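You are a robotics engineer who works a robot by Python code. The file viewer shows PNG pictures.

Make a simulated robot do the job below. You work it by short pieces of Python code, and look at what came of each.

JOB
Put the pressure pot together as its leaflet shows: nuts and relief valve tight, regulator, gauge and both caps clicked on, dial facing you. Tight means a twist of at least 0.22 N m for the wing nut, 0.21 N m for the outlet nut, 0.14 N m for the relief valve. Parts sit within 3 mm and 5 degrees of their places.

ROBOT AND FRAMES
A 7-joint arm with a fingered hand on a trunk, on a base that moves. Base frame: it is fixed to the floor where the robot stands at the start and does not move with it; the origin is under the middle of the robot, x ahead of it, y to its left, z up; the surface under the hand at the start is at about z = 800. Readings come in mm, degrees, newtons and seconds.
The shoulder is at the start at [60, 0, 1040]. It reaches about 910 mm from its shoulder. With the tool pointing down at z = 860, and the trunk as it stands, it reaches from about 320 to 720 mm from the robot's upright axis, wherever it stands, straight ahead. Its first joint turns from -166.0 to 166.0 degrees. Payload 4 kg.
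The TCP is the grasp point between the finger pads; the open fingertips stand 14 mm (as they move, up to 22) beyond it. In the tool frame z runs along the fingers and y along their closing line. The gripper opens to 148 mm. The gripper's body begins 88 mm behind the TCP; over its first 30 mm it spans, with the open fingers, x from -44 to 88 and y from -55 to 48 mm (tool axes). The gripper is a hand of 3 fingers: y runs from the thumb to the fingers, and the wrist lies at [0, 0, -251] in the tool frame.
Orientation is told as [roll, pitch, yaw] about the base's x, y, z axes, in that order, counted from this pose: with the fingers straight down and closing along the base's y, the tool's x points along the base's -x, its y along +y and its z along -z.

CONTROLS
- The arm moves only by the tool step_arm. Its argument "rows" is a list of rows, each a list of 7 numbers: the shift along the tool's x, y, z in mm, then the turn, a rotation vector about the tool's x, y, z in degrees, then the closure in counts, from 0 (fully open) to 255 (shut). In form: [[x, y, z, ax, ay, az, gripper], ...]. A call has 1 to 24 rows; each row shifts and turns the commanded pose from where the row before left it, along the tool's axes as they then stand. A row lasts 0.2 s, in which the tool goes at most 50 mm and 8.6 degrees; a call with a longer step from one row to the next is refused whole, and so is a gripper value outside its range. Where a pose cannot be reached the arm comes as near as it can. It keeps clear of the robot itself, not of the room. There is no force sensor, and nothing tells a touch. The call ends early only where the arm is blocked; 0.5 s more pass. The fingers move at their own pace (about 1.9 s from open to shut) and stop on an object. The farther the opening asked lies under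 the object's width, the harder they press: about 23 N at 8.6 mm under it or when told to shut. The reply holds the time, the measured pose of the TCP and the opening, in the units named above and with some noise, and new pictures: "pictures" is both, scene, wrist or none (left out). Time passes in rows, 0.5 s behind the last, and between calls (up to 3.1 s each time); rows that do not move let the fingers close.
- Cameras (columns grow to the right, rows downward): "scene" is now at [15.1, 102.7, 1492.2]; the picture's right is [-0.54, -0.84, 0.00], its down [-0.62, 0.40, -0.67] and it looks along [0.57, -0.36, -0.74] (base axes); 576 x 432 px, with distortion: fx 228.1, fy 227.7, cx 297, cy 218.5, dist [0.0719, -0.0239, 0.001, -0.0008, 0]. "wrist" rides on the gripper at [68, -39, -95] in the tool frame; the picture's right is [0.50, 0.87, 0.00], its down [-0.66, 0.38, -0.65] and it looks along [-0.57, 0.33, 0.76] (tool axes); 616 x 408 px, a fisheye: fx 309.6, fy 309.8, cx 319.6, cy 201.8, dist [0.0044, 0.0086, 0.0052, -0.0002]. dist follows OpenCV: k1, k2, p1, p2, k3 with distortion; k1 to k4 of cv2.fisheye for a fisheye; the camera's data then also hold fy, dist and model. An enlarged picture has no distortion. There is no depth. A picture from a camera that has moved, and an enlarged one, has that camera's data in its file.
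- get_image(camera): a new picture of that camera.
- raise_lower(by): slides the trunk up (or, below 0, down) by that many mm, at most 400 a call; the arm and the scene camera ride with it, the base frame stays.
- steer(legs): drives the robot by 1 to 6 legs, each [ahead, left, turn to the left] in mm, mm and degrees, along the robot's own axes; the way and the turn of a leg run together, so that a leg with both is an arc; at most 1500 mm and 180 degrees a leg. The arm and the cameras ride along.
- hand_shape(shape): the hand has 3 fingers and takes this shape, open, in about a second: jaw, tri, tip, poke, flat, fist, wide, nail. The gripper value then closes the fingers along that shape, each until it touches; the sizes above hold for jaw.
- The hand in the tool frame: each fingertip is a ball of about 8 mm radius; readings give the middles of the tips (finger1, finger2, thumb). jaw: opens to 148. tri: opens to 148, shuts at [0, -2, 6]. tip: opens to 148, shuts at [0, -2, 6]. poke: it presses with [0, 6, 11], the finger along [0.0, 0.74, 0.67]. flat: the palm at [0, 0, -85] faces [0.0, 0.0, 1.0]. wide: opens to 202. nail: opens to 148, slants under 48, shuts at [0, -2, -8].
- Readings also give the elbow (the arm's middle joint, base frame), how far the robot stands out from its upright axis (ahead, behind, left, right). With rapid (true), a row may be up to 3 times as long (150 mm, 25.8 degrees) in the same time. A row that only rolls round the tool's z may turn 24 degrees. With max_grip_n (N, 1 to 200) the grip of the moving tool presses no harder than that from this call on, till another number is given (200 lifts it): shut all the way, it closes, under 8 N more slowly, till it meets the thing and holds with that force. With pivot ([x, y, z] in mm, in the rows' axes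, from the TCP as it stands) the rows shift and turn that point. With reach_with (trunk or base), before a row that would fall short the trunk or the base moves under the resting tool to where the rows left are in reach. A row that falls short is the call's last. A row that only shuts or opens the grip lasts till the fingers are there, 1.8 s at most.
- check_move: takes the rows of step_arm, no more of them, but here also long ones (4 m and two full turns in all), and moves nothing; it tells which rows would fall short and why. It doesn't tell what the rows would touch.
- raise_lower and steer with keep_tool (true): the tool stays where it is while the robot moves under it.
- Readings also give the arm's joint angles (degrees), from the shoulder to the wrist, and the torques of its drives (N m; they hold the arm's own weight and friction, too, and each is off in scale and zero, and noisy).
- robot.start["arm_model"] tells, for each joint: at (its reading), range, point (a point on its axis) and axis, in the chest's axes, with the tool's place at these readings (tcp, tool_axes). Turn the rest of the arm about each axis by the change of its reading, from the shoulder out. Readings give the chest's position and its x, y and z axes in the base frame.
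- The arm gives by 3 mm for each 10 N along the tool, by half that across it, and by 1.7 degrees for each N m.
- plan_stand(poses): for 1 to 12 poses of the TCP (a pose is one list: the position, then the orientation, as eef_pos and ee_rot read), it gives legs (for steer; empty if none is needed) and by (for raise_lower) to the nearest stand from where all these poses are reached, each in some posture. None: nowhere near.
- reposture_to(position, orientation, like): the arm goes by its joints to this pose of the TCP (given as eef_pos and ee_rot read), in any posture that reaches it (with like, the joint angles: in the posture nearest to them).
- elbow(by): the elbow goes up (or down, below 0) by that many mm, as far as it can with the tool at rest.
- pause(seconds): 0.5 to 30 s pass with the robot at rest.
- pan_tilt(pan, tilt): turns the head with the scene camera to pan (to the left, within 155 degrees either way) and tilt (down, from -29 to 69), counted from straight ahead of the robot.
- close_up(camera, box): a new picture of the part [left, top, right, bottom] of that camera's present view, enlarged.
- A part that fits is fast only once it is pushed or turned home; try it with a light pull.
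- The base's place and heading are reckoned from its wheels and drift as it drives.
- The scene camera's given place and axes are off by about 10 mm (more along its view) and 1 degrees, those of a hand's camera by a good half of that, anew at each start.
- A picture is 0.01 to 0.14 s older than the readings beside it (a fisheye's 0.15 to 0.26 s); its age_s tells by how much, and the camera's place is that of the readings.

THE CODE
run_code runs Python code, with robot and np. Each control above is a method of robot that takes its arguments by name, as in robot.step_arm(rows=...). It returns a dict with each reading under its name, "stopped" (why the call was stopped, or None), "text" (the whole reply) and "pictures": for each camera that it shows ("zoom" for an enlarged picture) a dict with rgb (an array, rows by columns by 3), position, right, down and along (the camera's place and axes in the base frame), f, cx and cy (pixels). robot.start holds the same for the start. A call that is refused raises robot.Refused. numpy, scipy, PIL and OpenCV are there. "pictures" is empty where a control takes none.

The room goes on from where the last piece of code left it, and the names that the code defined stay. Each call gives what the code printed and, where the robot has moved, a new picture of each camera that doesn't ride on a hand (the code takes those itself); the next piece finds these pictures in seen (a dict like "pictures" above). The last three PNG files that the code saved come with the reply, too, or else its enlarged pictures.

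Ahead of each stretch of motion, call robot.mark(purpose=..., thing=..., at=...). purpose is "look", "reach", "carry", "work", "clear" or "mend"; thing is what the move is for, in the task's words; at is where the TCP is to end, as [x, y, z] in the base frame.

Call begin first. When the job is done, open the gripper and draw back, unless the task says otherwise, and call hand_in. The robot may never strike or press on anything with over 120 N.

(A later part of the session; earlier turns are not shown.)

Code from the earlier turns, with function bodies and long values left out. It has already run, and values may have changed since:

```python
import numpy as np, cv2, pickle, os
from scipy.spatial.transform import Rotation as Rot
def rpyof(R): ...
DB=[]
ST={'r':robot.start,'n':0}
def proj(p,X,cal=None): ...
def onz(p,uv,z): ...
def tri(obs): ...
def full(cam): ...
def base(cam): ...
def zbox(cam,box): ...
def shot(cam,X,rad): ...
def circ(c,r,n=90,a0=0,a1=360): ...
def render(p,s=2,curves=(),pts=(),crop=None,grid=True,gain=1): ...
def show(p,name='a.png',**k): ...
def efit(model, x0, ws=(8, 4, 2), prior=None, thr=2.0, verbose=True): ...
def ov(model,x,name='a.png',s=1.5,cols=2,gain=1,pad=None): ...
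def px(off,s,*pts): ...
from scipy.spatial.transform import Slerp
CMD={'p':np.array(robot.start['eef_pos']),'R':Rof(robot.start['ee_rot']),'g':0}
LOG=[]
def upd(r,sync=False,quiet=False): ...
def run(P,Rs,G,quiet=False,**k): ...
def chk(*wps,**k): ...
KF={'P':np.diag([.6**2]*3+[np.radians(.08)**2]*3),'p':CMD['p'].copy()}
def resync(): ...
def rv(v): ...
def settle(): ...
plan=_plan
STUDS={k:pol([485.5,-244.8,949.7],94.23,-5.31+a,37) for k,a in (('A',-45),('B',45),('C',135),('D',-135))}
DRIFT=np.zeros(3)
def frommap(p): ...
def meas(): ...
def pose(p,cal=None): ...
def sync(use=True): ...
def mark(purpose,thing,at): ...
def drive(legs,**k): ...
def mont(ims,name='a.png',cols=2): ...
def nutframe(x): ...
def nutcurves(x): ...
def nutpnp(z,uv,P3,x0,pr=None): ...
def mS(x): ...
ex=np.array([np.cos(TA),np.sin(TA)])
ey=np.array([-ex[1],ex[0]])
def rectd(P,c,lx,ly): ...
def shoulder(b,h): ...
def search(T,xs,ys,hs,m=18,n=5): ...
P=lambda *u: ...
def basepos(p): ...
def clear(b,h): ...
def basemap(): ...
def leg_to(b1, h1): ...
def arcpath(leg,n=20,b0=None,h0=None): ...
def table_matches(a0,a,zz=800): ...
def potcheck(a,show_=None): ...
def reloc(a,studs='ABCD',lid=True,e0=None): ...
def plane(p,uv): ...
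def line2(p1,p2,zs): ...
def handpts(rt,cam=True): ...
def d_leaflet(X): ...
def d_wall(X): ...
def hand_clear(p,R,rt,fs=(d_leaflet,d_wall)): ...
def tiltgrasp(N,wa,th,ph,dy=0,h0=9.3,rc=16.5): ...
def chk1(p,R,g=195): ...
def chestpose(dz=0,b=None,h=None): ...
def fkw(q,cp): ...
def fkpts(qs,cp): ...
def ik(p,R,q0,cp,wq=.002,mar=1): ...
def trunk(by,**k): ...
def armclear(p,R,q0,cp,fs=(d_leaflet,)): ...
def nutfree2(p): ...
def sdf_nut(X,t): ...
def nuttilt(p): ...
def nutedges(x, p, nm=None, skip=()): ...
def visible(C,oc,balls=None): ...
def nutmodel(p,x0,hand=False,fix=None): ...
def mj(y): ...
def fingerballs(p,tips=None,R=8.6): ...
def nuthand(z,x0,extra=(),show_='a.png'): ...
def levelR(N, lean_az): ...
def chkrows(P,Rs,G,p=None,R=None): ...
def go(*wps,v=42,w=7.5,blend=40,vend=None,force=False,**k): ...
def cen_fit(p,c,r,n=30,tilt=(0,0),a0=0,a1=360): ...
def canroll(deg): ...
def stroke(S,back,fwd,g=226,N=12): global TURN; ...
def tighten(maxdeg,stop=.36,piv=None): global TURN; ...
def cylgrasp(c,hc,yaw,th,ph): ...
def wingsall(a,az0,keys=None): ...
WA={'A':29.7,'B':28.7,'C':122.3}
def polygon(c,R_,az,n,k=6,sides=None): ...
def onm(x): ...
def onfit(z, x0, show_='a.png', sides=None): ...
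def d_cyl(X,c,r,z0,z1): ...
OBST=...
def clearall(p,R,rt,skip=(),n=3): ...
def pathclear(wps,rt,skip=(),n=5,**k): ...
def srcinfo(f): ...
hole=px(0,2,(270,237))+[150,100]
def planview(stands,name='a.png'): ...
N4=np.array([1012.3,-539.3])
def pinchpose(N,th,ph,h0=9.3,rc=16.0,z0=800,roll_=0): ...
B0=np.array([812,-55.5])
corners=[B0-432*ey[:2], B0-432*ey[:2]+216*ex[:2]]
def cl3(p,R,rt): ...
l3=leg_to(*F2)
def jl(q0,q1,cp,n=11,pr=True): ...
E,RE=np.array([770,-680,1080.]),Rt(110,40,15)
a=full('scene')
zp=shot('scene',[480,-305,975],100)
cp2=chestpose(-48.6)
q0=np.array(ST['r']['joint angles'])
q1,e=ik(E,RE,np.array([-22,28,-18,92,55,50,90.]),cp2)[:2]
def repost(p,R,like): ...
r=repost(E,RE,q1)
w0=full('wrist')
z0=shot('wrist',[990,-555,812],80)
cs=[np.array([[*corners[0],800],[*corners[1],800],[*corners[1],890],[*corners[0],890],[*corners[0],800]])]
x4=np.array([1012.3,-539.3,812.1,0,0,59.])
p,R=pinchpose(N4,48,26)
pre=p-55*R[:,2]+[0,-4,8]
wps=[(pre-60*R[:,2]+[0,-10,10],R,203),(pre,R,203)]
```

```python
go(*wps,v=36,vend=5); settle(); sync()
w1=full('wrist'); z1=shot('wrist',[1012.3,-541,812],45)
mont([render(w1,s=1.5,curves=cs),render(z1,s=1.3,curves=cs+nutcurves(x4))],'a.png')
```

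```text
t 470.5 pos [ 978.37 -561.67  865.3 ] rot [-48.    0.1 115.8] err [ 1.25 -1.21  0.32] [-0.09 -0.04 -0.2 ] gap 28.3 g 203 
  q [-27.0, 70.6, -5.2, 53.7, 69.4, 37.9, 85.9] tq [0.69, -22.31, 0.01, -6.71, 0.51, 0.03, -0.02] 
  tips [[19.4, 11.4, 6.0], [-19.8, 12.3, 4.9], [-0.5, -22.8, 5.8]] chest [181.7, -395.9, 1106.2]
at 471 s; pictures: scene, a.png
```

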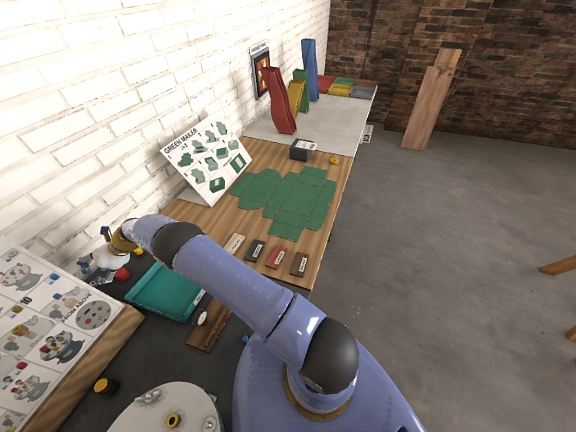

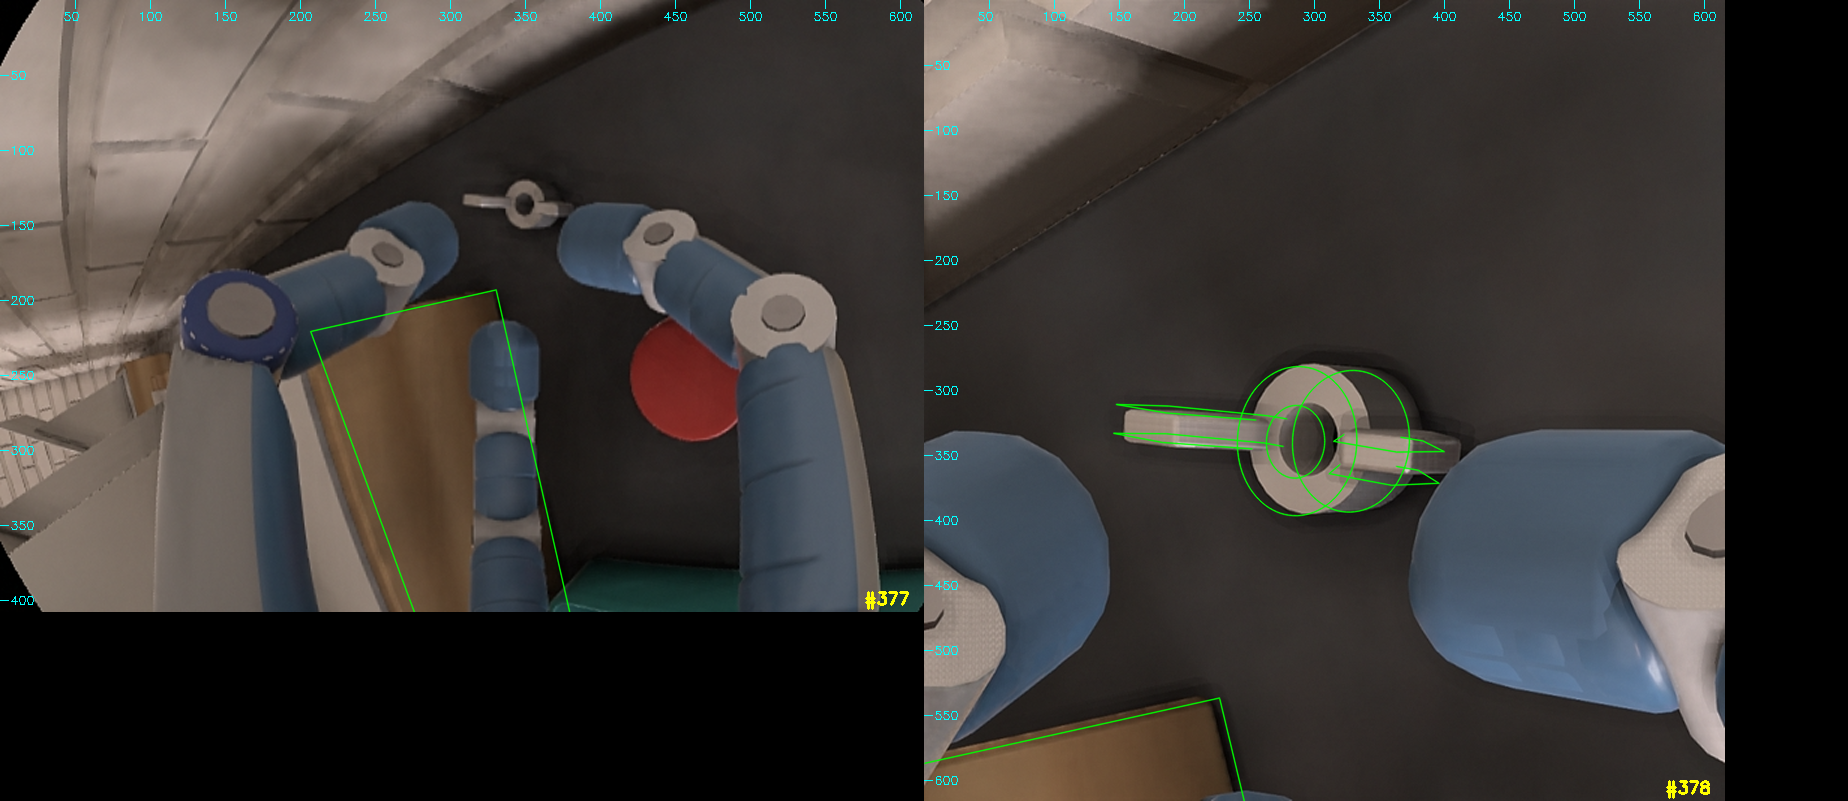

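```python
def mk(pics,x0):
    ms=[nutmodel(p_,x0) for p_ in pics]
    return lambda x:sum([m(x) for m in ms],[])
x0=np.array([1011.4,-540.8,812.1,0,0,61.])
m=nutmodel(z1,x0)
xa=efit(m,x0,ws=(8,4,2),prior=lambda x:[(x[2]-812.5)/1.,x[3]/.2,x[4]/.2])
m=nutmodel(z1,xa); xa=efit(m,xa,ws=(3,2),prior=lambda x:[(x[2]-812.5)/2.,x[3]/.2,x[4]/.2])
ov(m,xa,'a.png',pad=40)
x1=xa.copy(); m0=nutmodel(z0,x1); 
c0=cen_fit(z0,onz(z0,px([924,0],1.3,(1270,399)),812.5)[0],9); print(c0)
c1=xa[:3]
print(tri([(z0,proj(z0,c0[:3] if len(np.shape(c0))==1 else c0[0])[0]),(z1,proj(z1,c1)[0])]))
print('block corner',onz(z1,px([924,0],1.3,(1201,697)),800), onz(w1,px(0,1.5,(556,590)),800))
print(pose(z1)[0],pose(z0)[0])
```

```text
fit [1012.01 -540.69  811.35    0.03   -0.02   61.31] n 179 of 193 med 0.14 px in 0.91
fit [1012.01 -540.69  811.35    0.04    0.     61.31] n 177 of 193 med 0.14 px in 0.92
[263.68 306.2 ]
Traceback (most recent call last):
  File "code228", line 13, in <module>
    print(tri([(z0,proj(z0,c0[:3] if len(np.shape(c0))==1 else c0[0])[0]),(z1,proj(z1,c1)[0])]))
                   ~~~~^^^^^^^^^^^^^^^^^^^^^^^^^^^^^^^^^^^^^^^^^^^^^^
ValueError: operands could not be broadcast together with shapes (1,2) (3,)
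at 471 s; pictures: a.png
```

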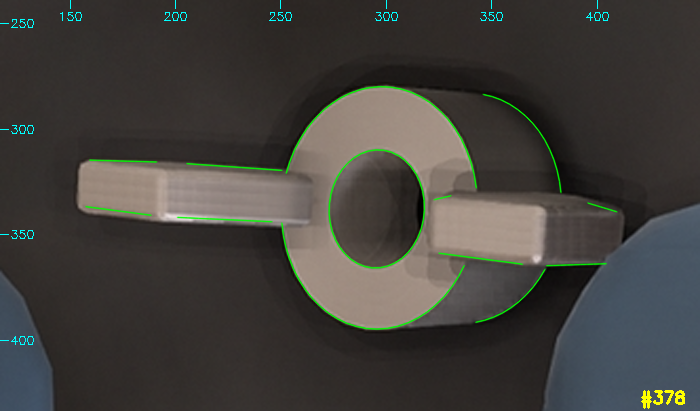

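```python
print(tri([(z0,c0),(z1,proj(z1,c1)[0])]), tri([(DB[372],hole[0]),(z1,proj(z1,c1)[0])]))
bc=onz(z1,px([924,0],1.3,(1201,697)),800)[0]; b2=onz(w1,px(0,1.5,(556,590)),800)[0]; print('block corner',bc,b2,[(np.r_[b[:2]]-B0)@ey[:2] for b in (bc,b2)],(bc[:2]-B0)@ex[:2])
N4=onz(z1,proj(z1,c1),812.0)[0][:2]; print(N4)
p,R=pinchpose(N4,48,26,h0=9.6,rc=16.2); print(p)
po=p+[0,0,1.4]
for dz in (0,15,30): print(cl3(po+[0,0,dz],R,22.7))
print(cl3(p,R,17))
wps=[(po+[-1,-.5,27],R,203),(po,R,203)]
print(pathclear(wps,22.7,blend=10,v=20)); chk(*wps,v=20,blend=10)
P_,Rs_,G_=plan(wps,v=14,blend=10,vend=2.5); xn=np.r_[N4,812,0,0,61.3]
for p_ in P_:
    H=handpts(22.7); X=p_+H[:,:3]@R.T; print(np.round(p_,1),round(float(np.min(sdf_nut(X,xn)-np.maximum(H[:,3],10))),1))
```

```text
(array([1010.52, -544.29,  816.2 ]), [0.44, 0.44]) (array([1012.61, -539.89,  811.08]), [0.68, 0.68])
block corner [ 988.2  -502.37  800.  ] [ 831.98 -485.33  800.  ] [np.float64(-428.6867619739988), np.float64(-426.14741268804823)] 216.72401068239108
[1011.83 -541.1 ]
[1013.45 -540.31  820.57]
{'red': 9.1, 'leaflet': 2.4, 'wall': 17.9, 'table': 1.2}
{'red': 18.5, 'leaflet': 2.4, 'wall': 17.9, 'table': 16.2}
{'red': 28.2, 'leaflet': 2.4, 'wall': 17.9, 'table': 31.2}
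{'red': 8.0, 'leaflet': 5.6, 'wall': 21.2, 'table': 1.9}
6 [(1.2, 'table'), (2.4, 'leaflet'), (9.1, 'red'), (17.9, 'wall'), (51.4, 'relief')]
[(1.2, 'table'), (2.4, 'leaflet'), (9.1, 'red'), (17.9, 'wall'), (51.4, 'relief')]
6 rows: every row is in reach
fingertips at the last pose, as now bent (base frame): [[1017.0, -558.0, 809.0], [999.0, -522.0, 809.0], [1029.0, -530.0, 835.0]]
[ 983.3 -557.6  862.5] 23.7
[ 993.5 -551.7  857.8] 14.9
[1004.4 -545.4  852.7] 10.5
[1011.8 -541.2  844.7] 7.5
[1013.  -540.5  833.9] 4.3
[1013.3 -540.4  826.1] 0.8
[1013.4 -540.3  822. ] 0.7
at 471 s; pictures: scene
```

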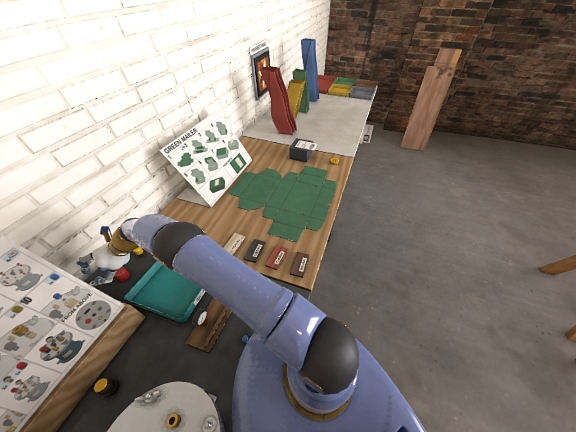

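```python
go((po+[-1,-.5,28],R,203),(po+[0,0,13],R,203),v=16,blend=10,vend=3); settle(); sync()
z2=shot('wrist',[*N4,812],32)
m=nutmodel(z2,xa); xb=efit(m,xa,ws=(8,4,2),prior=lambda x:[(x[2]-812)/3.,x[3]/.2,x[4]/.2])
print(tri([(z2,proj(z2,xb[:3])[0]),(z1,proj(z1,c1)[0])]))
sc=shot('scene',[1000,-535,830],70)
mont([render(z2,s=1.3,curves=nutcurves(xb)),render(sc,s=1.6)],'a.png')
```

```text
t 472.4 pos [1012.97 -540.57  833.8 ] rot [-48.    0.1 115.8] err [-0.48 -0.26 -1.17] [-0.09 -0.04 -0.2 ] gap 28.3 g 203 
  q [-30.1, 82.8, -9.2, 33.7, 65.0, 40.1, 98.6] tq [0.32, -23.06, -0.06, -6.83, 0.55, -0.17, -0.05] 
  tips [[19.4, 11.4, 6.0], [-19.8, 12.3, 4.9], [-0.5, -22.8, 5.8]] chest [181.7, -396.0, 1106.2] 
fit [1012.25 -541.74  811.49   -0.12   -0.37   61.86] n 148 of 188 med 0.21 px in 0.86
(array([1012.27, -540.5 ,  810.28]), [0.42, 0.42])
at 473 s; pictures: scene, a.png
```

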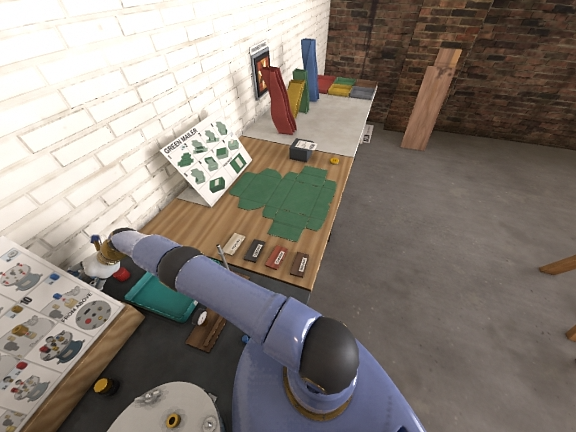

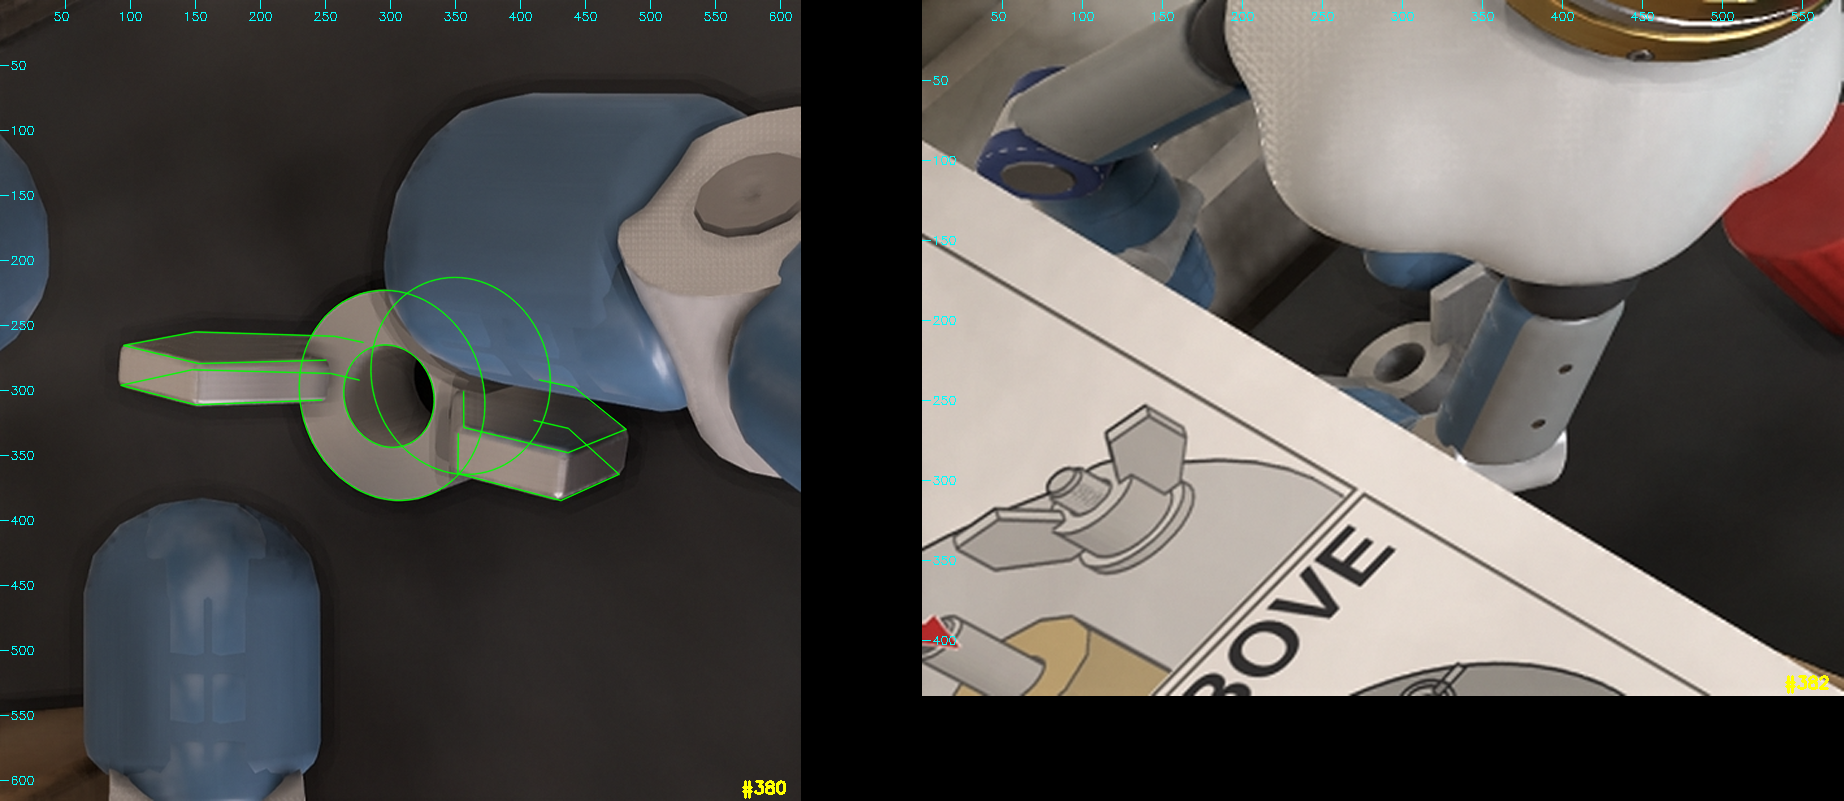

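```python
N4=xb[:2].copy()
p,R=pinchpose(N4,48,26,h0=9.5,rc=16.2,z0=799.5); R=CMD['R'].copy(); po=p+[0,0,1.4]
t0=ST['r']['joint torques']
go((po,R,203),v=7,vend=2)
z3=shot('wrist',[*N4,812],32)
m=nutmodel(z3,xb); xc=efit(m,xb,ws=(6,3,2),prior=lambda x:[(x[2]-811.5)/1.,x[3]/.5,x[4]/.5])
show(z3,'a.png',s=1.3,curves=nutcurves(xc))
```

```text
t 474.0 pos [1014.17 -540.07  822.4 ] rot [-48.    0.1 115.8] err [0.3  0.88 1.03] [-0.09 -0.04 -0.18] gap 28.3 g 203 
  q [-29.9, 85.6, -9.3, 30.4, 64.7, 40.2, 99.4] tq [0.12, -22.77, -0.02, -6.71, 0.52, -0.18, -0.06] 
  tips [[19.4, 11.4, 6.0], [-19.9, 11.0, 5.9], [-0.5, -22.8, 5.8]] chest [181.6, -395.9, 1106.2] 
fit [1011.8  -541.69  809.63   -0.08   -0.09   61.85] n 168 of 186 med 0.21 px in 0.87
at 474 s; pictures: scene, a.png
```

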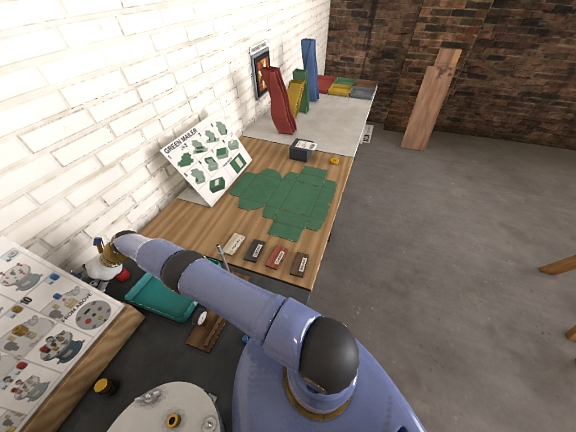

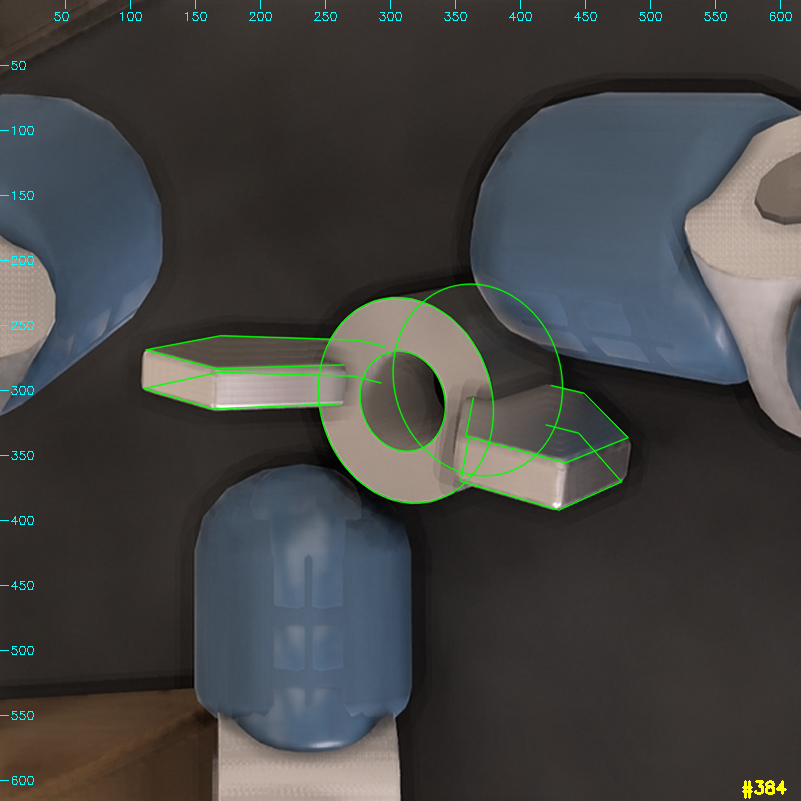

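```python
full('wrist'); z3=shot('wrist',[*N4,812],32)
m=nutmodel(z3,xc); xc=efit(m,xc,ws=(4,2),prior=lambda x:[(x[2]-811.5)/2.,x[3]/.5,x[4]/.5])
tips=np.array(ST['r']['fingertips']); T=CMD['p']+tips@CMD['R'].T
print(T-xc[:3]+[0,0,12.1], sdf_nut(T,xc))
print([l['joint torques'] for l in LOG[-4:]])
```

```text
fit [1011.8  -541.7   809.63   -0.09   -0.17   61.86] n 168 of 186 med 0.18 px in 0.86
[[  7.71 -18.08  11.35]
 [ -9.33  17.33  11.72]
 [ 19.43   9.76  36.9 ]] [10.66 10.68 16.47]
[[0.15, -22.12, -0.03, -6.52, 0.46, 0.07, -0.05], [0.32, -23.06, -0.06, -6.83, 0.55, -0.17, -0.05], [0.1, -22.76, -0.31, -6.89, 0.47, -0.11, -0.03], [0.12, -22.77, -0.02, -6.71, 0.52, -0.18, -0.06]]
at 474 s; pictures: 964_zoom.png
```

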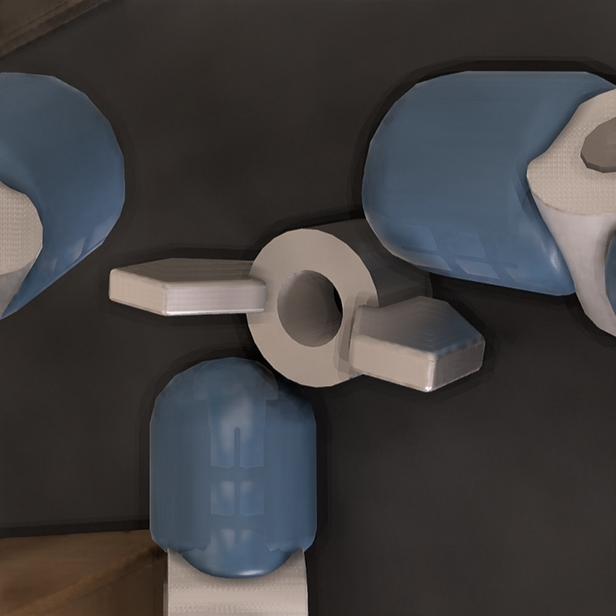

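```python
p0=CMD['p'].copy()+[-.2,-.1,0]; R=CMD['R'].copy()
P=np.array([p0+[0,0,-d] for d in (1.2,1.9,2.5,3.2,3.2,3.2)]); G=[203,203,212,222,222,222]
run(P,[R]*6,G,max_grip_n=8); settle()
z3=shot('wrist',[*N4,812],32)
m=nutmodel(z3,xc+[0,0,-1,0,0,0]); xd=efit(m,xc+[0,0,-1,0,0,0],ws=(10,6,3,2),prior=lambda x:[(x[2]-810.5)/2.,x[3]/5,x[4]/5])
tips=np.array(ST['r']['fingertips']); T=CMD['p']+tips@CMD['R'].T
print(T-xd[:3]+[0,0,12.1], sdf_nut(T,xd))
show(z3,'a.png',s=1.3,curves=nutcurves(xd))
```

```text
t 476.0 pos [1014.17 -539.77  819.3 ] rot [-48.    0.1 115.8] err [0.5  1.28 1.13] [-0.09 -0.04 -0.18] gap 22.3 g 222 
  q [-29.8, 86.0, -9.2, 30.1, 64.7, 40.1, 99.2] tq [0.12, -22.9, -0.2, -7.04, 0.51, -0.15, -0.04] 
  tips [[13.7, 5.5, 4.2], [-15.2, 6.0, 5.1], [-0.9, -13.1, 2.9]] chest [181.6, -396.0, 1106.2] 
fit [1011.85 -544.61  813.15   -1.23   -2.16   62.03] n 47 of 186 med 0.55 px in 0.53
[[ 7.31 -9.   10.22]
 [-5.8  16.09 10.53]
 [11.81  7.65 24.76]] [2.6  8.1  6.57]
at 477 s; pictures: scene, a.png
```

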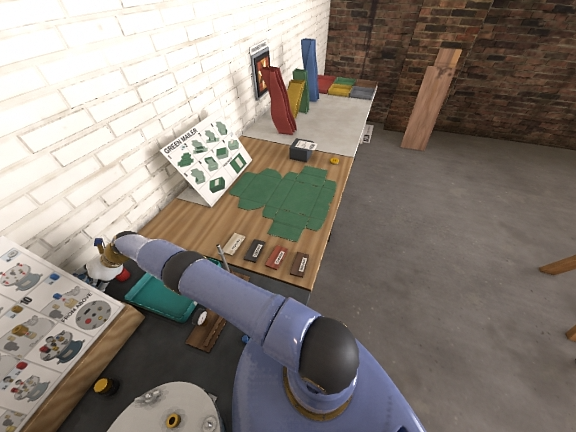

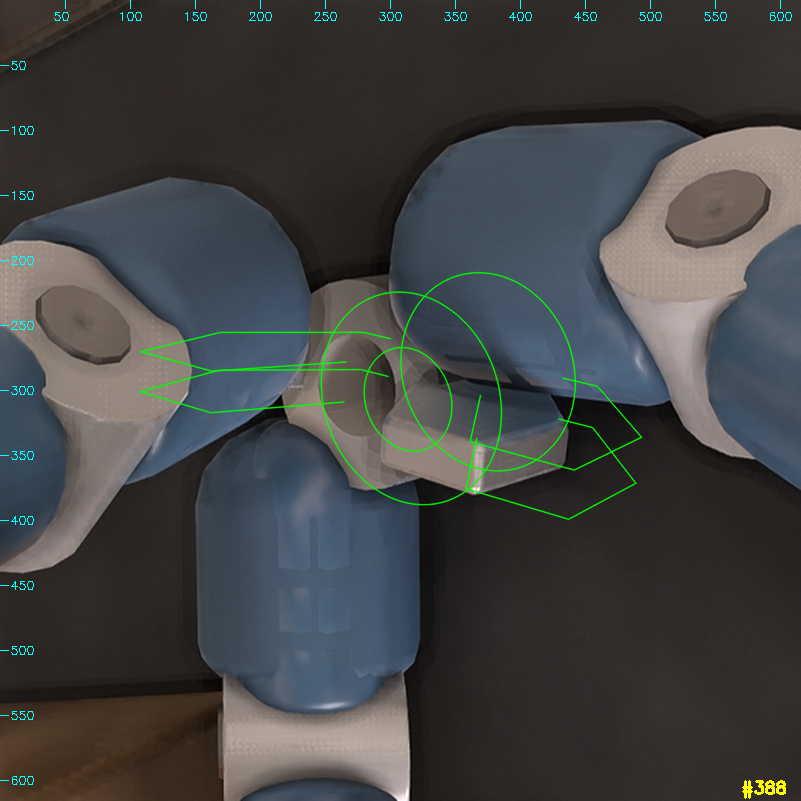

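```python
uv=px(0,1.3,(478,443),(476,492),(386,422),(381,463),(567,426),(565,462),(358,385))
P3=np.array([[-20.8,-1.8,10.4],[-20.8,1.8,10.4],[-12.5,-1.8,10.4],[-12.5,1.8,10.4],[-20.8,-1.8,.1],[-20.8,1.8,.1],[0,0,0]])
xe=nutpnp(z3,uv,P3,xc); print(xe)
out=nuthand(z3,xe if np.ndim(xe)==1 else xe[0]); print(out)
```

```text
pnp [1014.16 -541.15  814.31   -6.71    1.96   63.49] 4.044718610501311
[1014.16 -541.15  814.31   -6.71    1.96   63.49]
fit [1014.37 -540.3   813.62   -4.71    2.03   62.36] n 88 of 86 med 0.11 px in 0.88
Hb [ 0.33 12.24 11.21] N [-0.06 -0.79 -0.62] top [-0.37  2.73  3.76]
tips to nut [4.97 5.5  8.34]
(array([1014.37, -540.3 ,  813.62,   -4.71,    2.03,   62.36]), array([ 0.33, 12.24, 11.21]), array([-0.06, -0.79, -0.62]))
at 477 s; pictures: a.png
```

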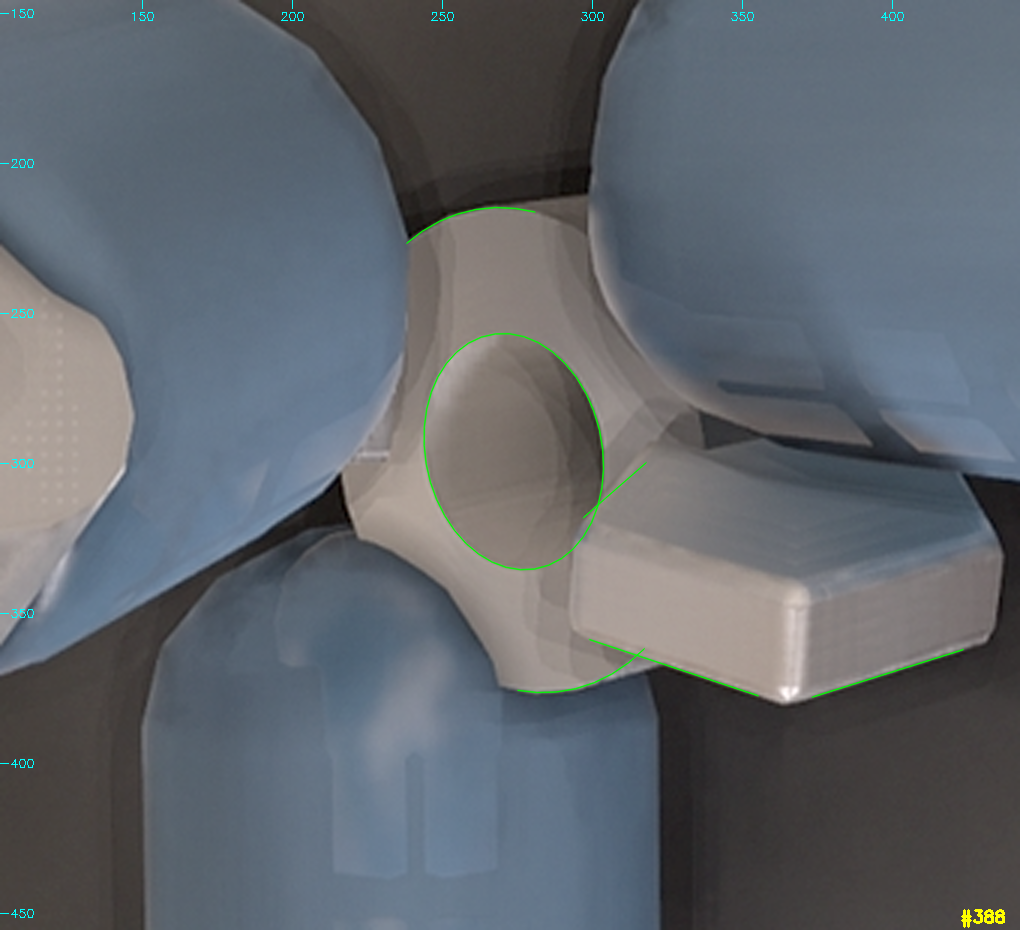

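```python
xe,Hb,Nn=out
D=np.array([*STUDS['D'][:2],986.7]); mark('carry','wing nut',D+[0,0,5])
R=CMD['R'].copy(); p0=CMD['p'].copy()
wps=[(p0+[-1,-1,35],R,222),(p0+[-70,-35,110],R,222)]
print(pathclear(wps,16,blend=15,v=25))
go(*wps,v=25,blend=15); settle()
z4=shot('wrist',CMD['p']+CMD['R']@(Hb+12.1*Nn),30)
def nutx(p,Hb_,Nn_,Wd):
    # world nut pose from the in-hand pose
    top=p['T']+p['TR']@(Hb_+12.1*Nn_); N=p['TR']@Nn_; w=p['TR']@Wd
    ax=np.cross([0,0,1],N); s=np.linalg.norm(ax); t=ax/max(s,1e-9)*np.degrees(np.arctan2(s,N[2]))
    w0=rv(t).T@w; return np.r_[top,t[:2],np.degrees(np.arctan2(w0[1],w0[0]))]
f=nutframe(xe); Wd=z3['TR'].T@(f(np.array([[1.,0,0]]))-f(np.array([[0.,0,0]])))[0]
print(nutx(z3,Hb,Nn,Wd),xe)
xe,Hb,Nn=nuthand(z4,nutx(z4,Hb,Nn,Wd))
```

```text
8 [(7.3, 'leaflet'), (11.8, 'table'), (14.3, 'red'), (21.8, 'wall'), (59.7, 'relief')]
[(7.3, 'leaflet'), (11.8, 'table'), (14.3, 'red'), (21.8, 'wall'), (59.7, 'relief')]
t 478.6 pos [ 944.67 -574.47  929.5 ] rot [-47.8   0.1 116.1] err [1.   1.58 1.33] [-0.18  0.14  0.12] gap 20.9 g 222 
  q [-26.0, 58.5, -6.9, 66.3, 70.3, 40.5, 83.2] tq [-0.22, -20.33, -0.62, -7.05, 0.43, 0.19, 0.01] 
  tips [[13.7, 5.5, 4.2], [-14.8, 6.9, 4.5], [0.3, -13.0, 4.4]] chest [182.6, -396.1, 1104.6] 
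[1014.37 -540.3   813.62   -4.71    2.03   62.36] [1014.37 -540.3   813.62   -4.71    2.03   62.36]
fit [ 944.79 -575.44  923.33   -5.53    3.74   62.55] n 89 of 93 med 0.10 px in 0.90
Hb [ 0.65 12.48 11.32] N [-0.06 -0.81 -0.59] top [-0.06  2.73  4.18]
tips to nut [4.7  6.09 8.03]
at 479 s; pictures: scene, a.png
```

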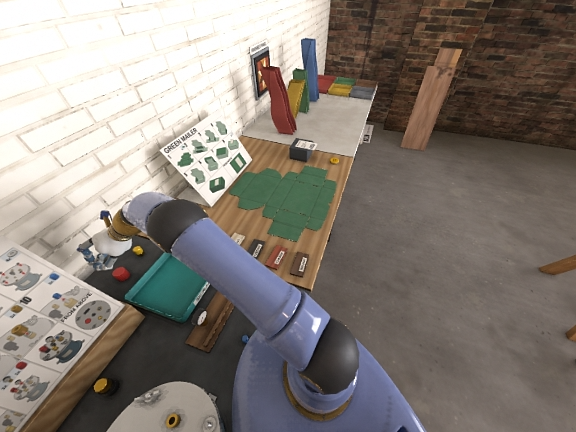

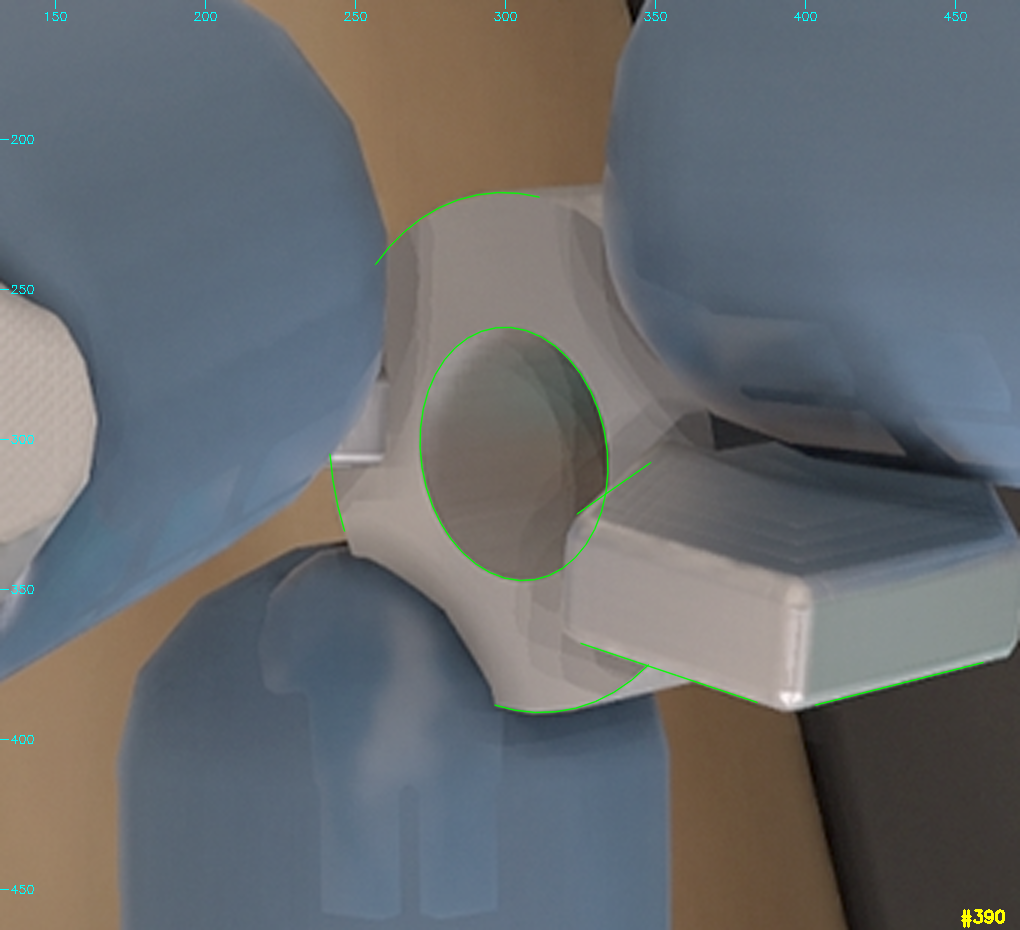

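```python
OBST.pop('wnD',None)
F3=(np.array([80.,-380.]),-5.); print(clear(*F3)); l4=leg_to(*F3); print(l4)
for b,h in arcpath(l4,n=8): print(np.round(b),round(h),np.round(clear(b,h)))
cp3=chestpose(-50,*F3); cp2=chestpose(-50)
qn_=np.array(ST['r']['joint angles'])
for az in (80,90,100,110,120):
    R=levelR(Nn,az); a_=np.degrees(np.arctan2(R[1,2],R[0,2]))
    p=D+[0,0,-16]-R@Hb
    c=clearall(p,R,16); ks=sorted(c,key=c.get)[:3]
    print(az,round(a_),[(k,round(c[k])) for k in ks],np.round(p-251*R[:,2]))
    for cp_,pp in ((cp2,p+[20,-30,60]),(cp3,p)):
        for g in ([-40,10,-60,130,90,90,30.],[20,20,20,130,90,90,30.]):
            q,e=ik(pp,R,np.array(g),cp_)[:2]; print('    ',np.round(q),round(e,1))
```

```text
(np.float64(77.20992181139914), np.float64(301.37879940934175), np.float64(74.59560667774855), np.float64(350.4666826823809))
[-104.36846594926536, -27.73436620601708, 38.853575572064614]
[ 171. -391.] -38 [ 16. 236.  20. 242.]
[ 156. -385.] -33 [ 21. 250.  29. 259.]
[ 141. -381.] -27 [ 28. 257.  35. 277.]
[ 126. -379.] -22 [ 36. 267.  40. 297.]
[ 111. -378.] -16 [ 49. 288.  46. 314.]
[  95. -378.] -11 [ 60. 298.  58. 332.]
[  80. -380.] -5 [ 77. 301.  75. 350.]
80 -100 [('knob', -1), ('flange', 5), ('pin', 6)] [ 448. -104. 1135.]
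     [-120.  117. -146.  131.   37.  114.  171.] 144.3
     [ 58. -83.  35. 141.  42. 105. 171.] 199.5
     [-76.  35. -35. 114. 163. -77. 148.] 0.0
     [-23.  33.  29. 114. -38.  91.  -6.] 0.0
90 -90 [('flange', 5), ('knob', 5), ('wnC', 12)] [ 413. -100. 1135.]
     [-124.  117. -146.  132.   41.  114.  171.] 128.8
     [ 48. -83.  37. 144.  46.  97. 171.] 183.2
     [-88.  36. -45. 120. 162. -70. 142.] 0.0
     [ 91. -36. 134. 120. 163. -70. 141.] 0.0
100 -80 [('flange', 5), ('V', 12), ('knob', 13)] [ 377. -104. 1135.]
     [-127.  117. -146.  134.   45.  114.  171.] 113.9
     [ 39. -83.  39. 146.  49.  90. 171.] 165.5
     [-98.  36. -51. 125. 160. -63. 138.] 0.0
     [-41.  25.  16. 125. 136. -80. 165.] 0.0
110 -70 [('flange', 5), ('V', 8), ('wnC', 21)] [ 343. -113. 1135.]
     [-132.  117. -146.  137.   49.  111.  171.] 99.6
     [ 33. -83.  41. 146.  50.  85. 171.] 147.2
     [-85.  24. -30. 131. 143. -64. 151.] 0.0
     [-46.  22.  13. 131. 132. -75. 163.] 0.0
120 -60 [('flange', 5), ('V', 6), ('pin', 23)] [ 311. -128. 1135.]
     [ 27. -83.  43. 146.  51.  82. 171.] 128.9
     [ 27. -83.  43. 146.  51.  82. 171.] 128.9
     [-105.   26.  -48.  137.  142.  -55.  146.] 0.0
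     [-45.  19.  18. 137. 125. -72. 163.] 0.0
at 479 s; pictures: none, as the robot has not moved
```

```python
for az in (-100,-90,-80,-70,-60):
    R=levelR(Nn,az); a_=np.degrees(np.arctan2(R[1,2],R[0,2]))
    p=D+[0,0,-16]-R@Hb
    c=clearall(p,R,16); ks=sorted(c,key=c.get)[:3]
    print(az,round(a_),[(k,round(c[k])) for k in ks],np.round(p-251*R[:,2]))
    for cp_,pp in ((cp2,p+[20,-30,60]),(cp3,p)):
        for g in ([-40,10,-60,130,90,90,30.],[20,20,20,130,90,90,30.]):
            q,e=ik(pp,R,np.array(g),cp_)[:2]; print('    ',np.round(q),round(e,1))
R=levelR(Nn,-75); ph_=D+[25,-35,55]-R@Hb
Rm=Slerp([0,1],Rot.from_matrix([CMD['R'],R]))(.45).as_matrix()
wps=[([720,-530,1030],Rm,222),(ph_,R,222)]
print(pathclear(wps,16)); chk(*wps)
```

```text
-100 80 [('flange', 5), ('body', 28), ('O', 35)] [ 378. -506. 1135.]
     [-18.  -3.   0. 146.  49.  74.  44.] 29.7
     [-16.  -3.   2. 146.  49.  74.  44.] 29.7
     [-33.  25. -60. 145.  69.  81.  18.] 0.0
     [ 26.  14.   5. 145.  60.  61.  28.] 0.0
-90 90 [('flange', 5), ('body', 28), ('O', 29)] [ 413. -509. 1135.]
     [-21.  -1.  -2. 146.  48.  74.  38.] 11.0
     [-17.  -1.   2. 146.  48.  75.  38.] 11.0
     [-31.  28. -56. 139.  64.  85.  16.] 0.0
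     [ 24.  17.   5. 139.  53.  65.  29.] 0.0
-80 100 [('flange', 5), ('O', 24), ('body', 28)] [ 449. -506. 1135.]
     [-62.   2. -40. 144.  46.  77.  33.] 0.0
     [  8.   2.  31. 144.  45.  75.  35.] 0.0
     [-32.  33. -55. 132.  60.  90.  14.] 0.0
     [ 21.  21.   5. 132.  46.  69.  30.] 0.0
-70 110 [('flange', 5), ('O', 17), ('body', 28)] [ 483. -497. 1135.]
     [-65.   7. -41. 138.  43.  82.  29.] 0.0
     [  4.   7.  31. 138.  39.  77.  35.] 0.0
     [-32.  35. -53. 127.  55.  93.  11.] 0.0
     [ 18.  24.   5. 127.  40.  73.  30.] 0.0
-60 120 [('flange', 5), ('O', 10), ('body', 28)] [ 515. -482. 1135.]
     [-68.  12. -40. 133.  40.  87.  25.] 0.0
     [ -1.  11.  32. 133.  33.  79.  35.] 0.0
     [-32.  38. -51. 121.  50.  96.   9.] 0.0
     [ 14.  27.   6. 121.  34.  77.  29.] 0.0
16 [(43.2, 'leaflet'), (64.7, 'wnA'), (70.6, 'O'), (73.4, 'flange'), (85.8, 'tube')]
[(43.2, 'leaflet'), (64.7, 'wnA'), (70.6, 'O'), (73.4, 'flange'), (85.8, 'tube')]
16 rows: every row is in reach
fingertips at the last pose, as now bent (base frame): [[450.0, -337.0, 1051.0], [421.0, -343.0, 1051.0], [435.0, -330.0, 1067.0]]
at 479 s; pictures: scene
```

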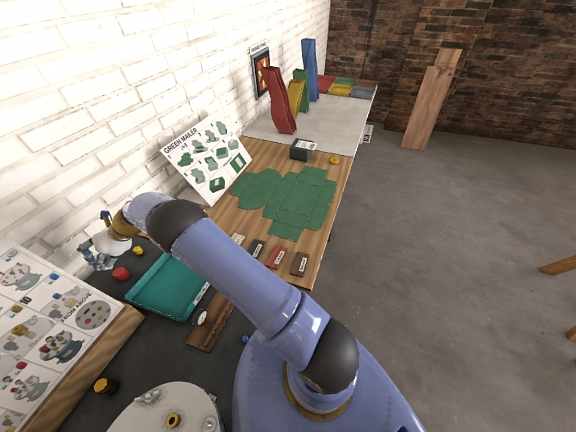

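```python
go(*wps,v=38)
r=drive([[float(v) for v in l4]],keep_tool=True)
resync(); CMD['p'],CMD['R']=meas(); KF['p']=CMD['p'].copy()
zp=shot('scene',[486,-245,965],150); show(zp,'a.png',s=2)
```

```text
t 483.2 pos [ 438.47 -340.37 1057.6 ] rot [ -53.8   -3.2 -167.6] err [-0.23  1.26 -0.87] [ 0.03 -0.12 -0.17] gap 20.8 g 222 
  q [-19.1, 3.3, 4.4, 139.4, 42.1, 79.1, 34.3] tq [0.31, -5.97, -0.1, -4.7, 0.37, 0.87, -0.03] 
  tips [[15.1, 5.6, 4.3], [-14.4, 6.0, 4.8], [0.1, -13.1, 3.9]] chest [181.9, -396.6, 1107.1] 
base (map) [  78.67 -379.27    0.  ] -5.250163044047159 None
t 489.2 pos [ 438.57 -343.27 1057.8 ] rot [ -53.8   -3.2 -167.8] err [-0.13 -1.64 -0.67] [ 0.03 -0.12 -0.37] gap 19.2 g 222 
  q [5.1, 18.1, -15.3, 119.5, 42.1, 87.7, 33.3] tq [-0.08, -11.03, -0.39, -4.55, 0.37, 0.69, 0.0] 
  tips [[16.2, 8.9, 5.8], [-15.6, 9.2, 5.9], [-0.5, -17.1, 5.6]] chest [76.7, -377.9, 1107.5]
at 489 s; pictures: scene, a.png
```

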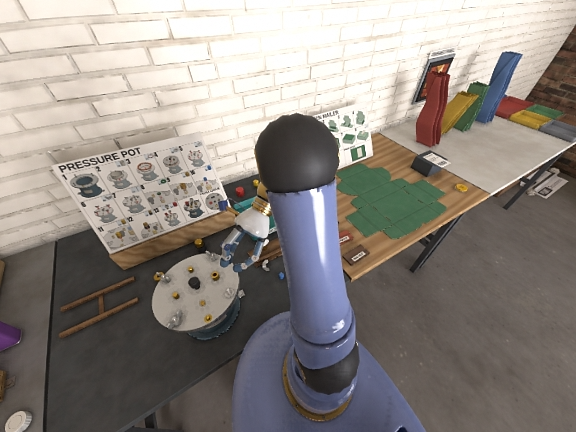

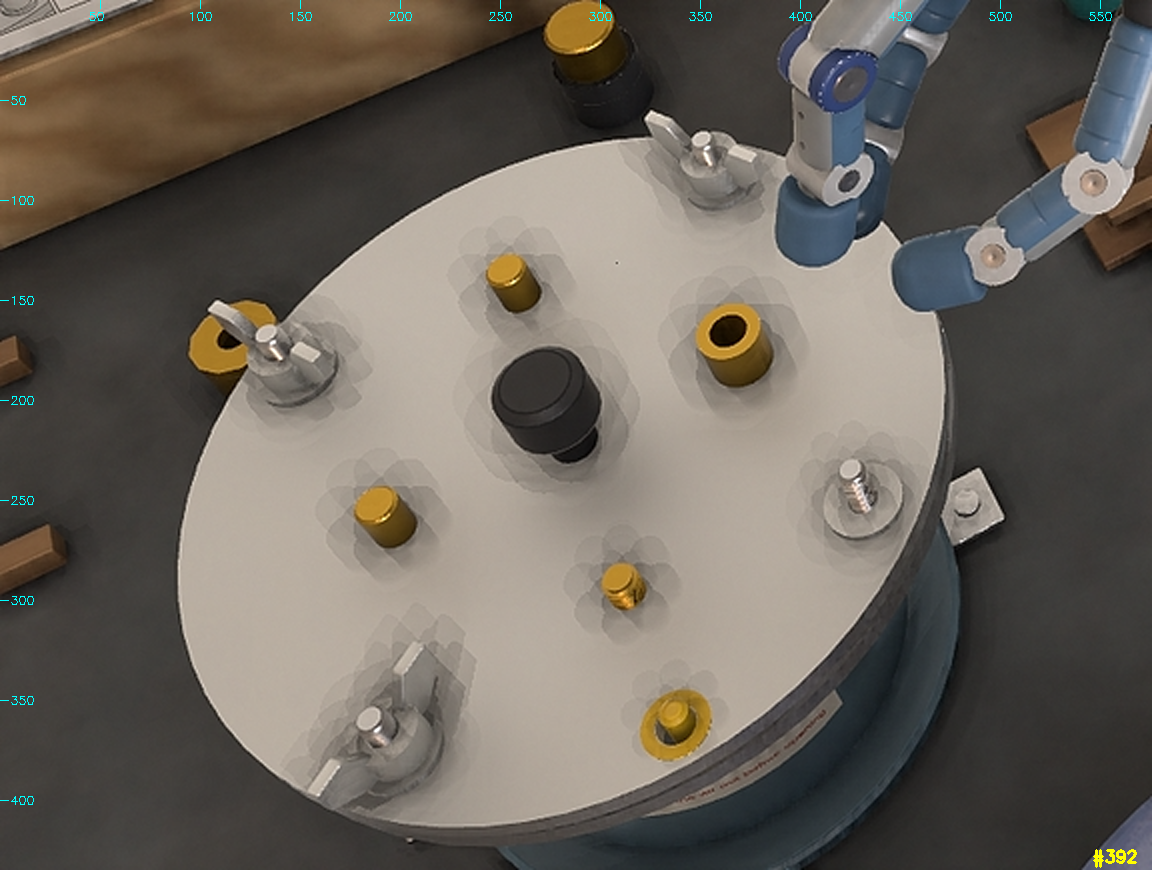

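```python
print(reloc(zp,studs='ABCD',lid=False)); print(DRIFT,basemap())
print(wingsall(zp,WA))
a=base('scene'); z=zbox('scene',[220,225,320,300]); show(z,'a.png',s=2)
w=full('wrist'); show(w,'b.png',s=2)
```

```text
fit [0.41 0.83 0.27] n 120 of 120 med 0.07 px in 0.95
<function reloc.<locals>.m at 0x7fb8dd7680e0>
[0.41 0.83 0.27] (array([  77.75, -379.03]), np.float64(-4.975824243233282))
{'A': 29.6, 'B': 28.1, 'C': 122.7}
at 489 s; pictures: a.png, b.png
```

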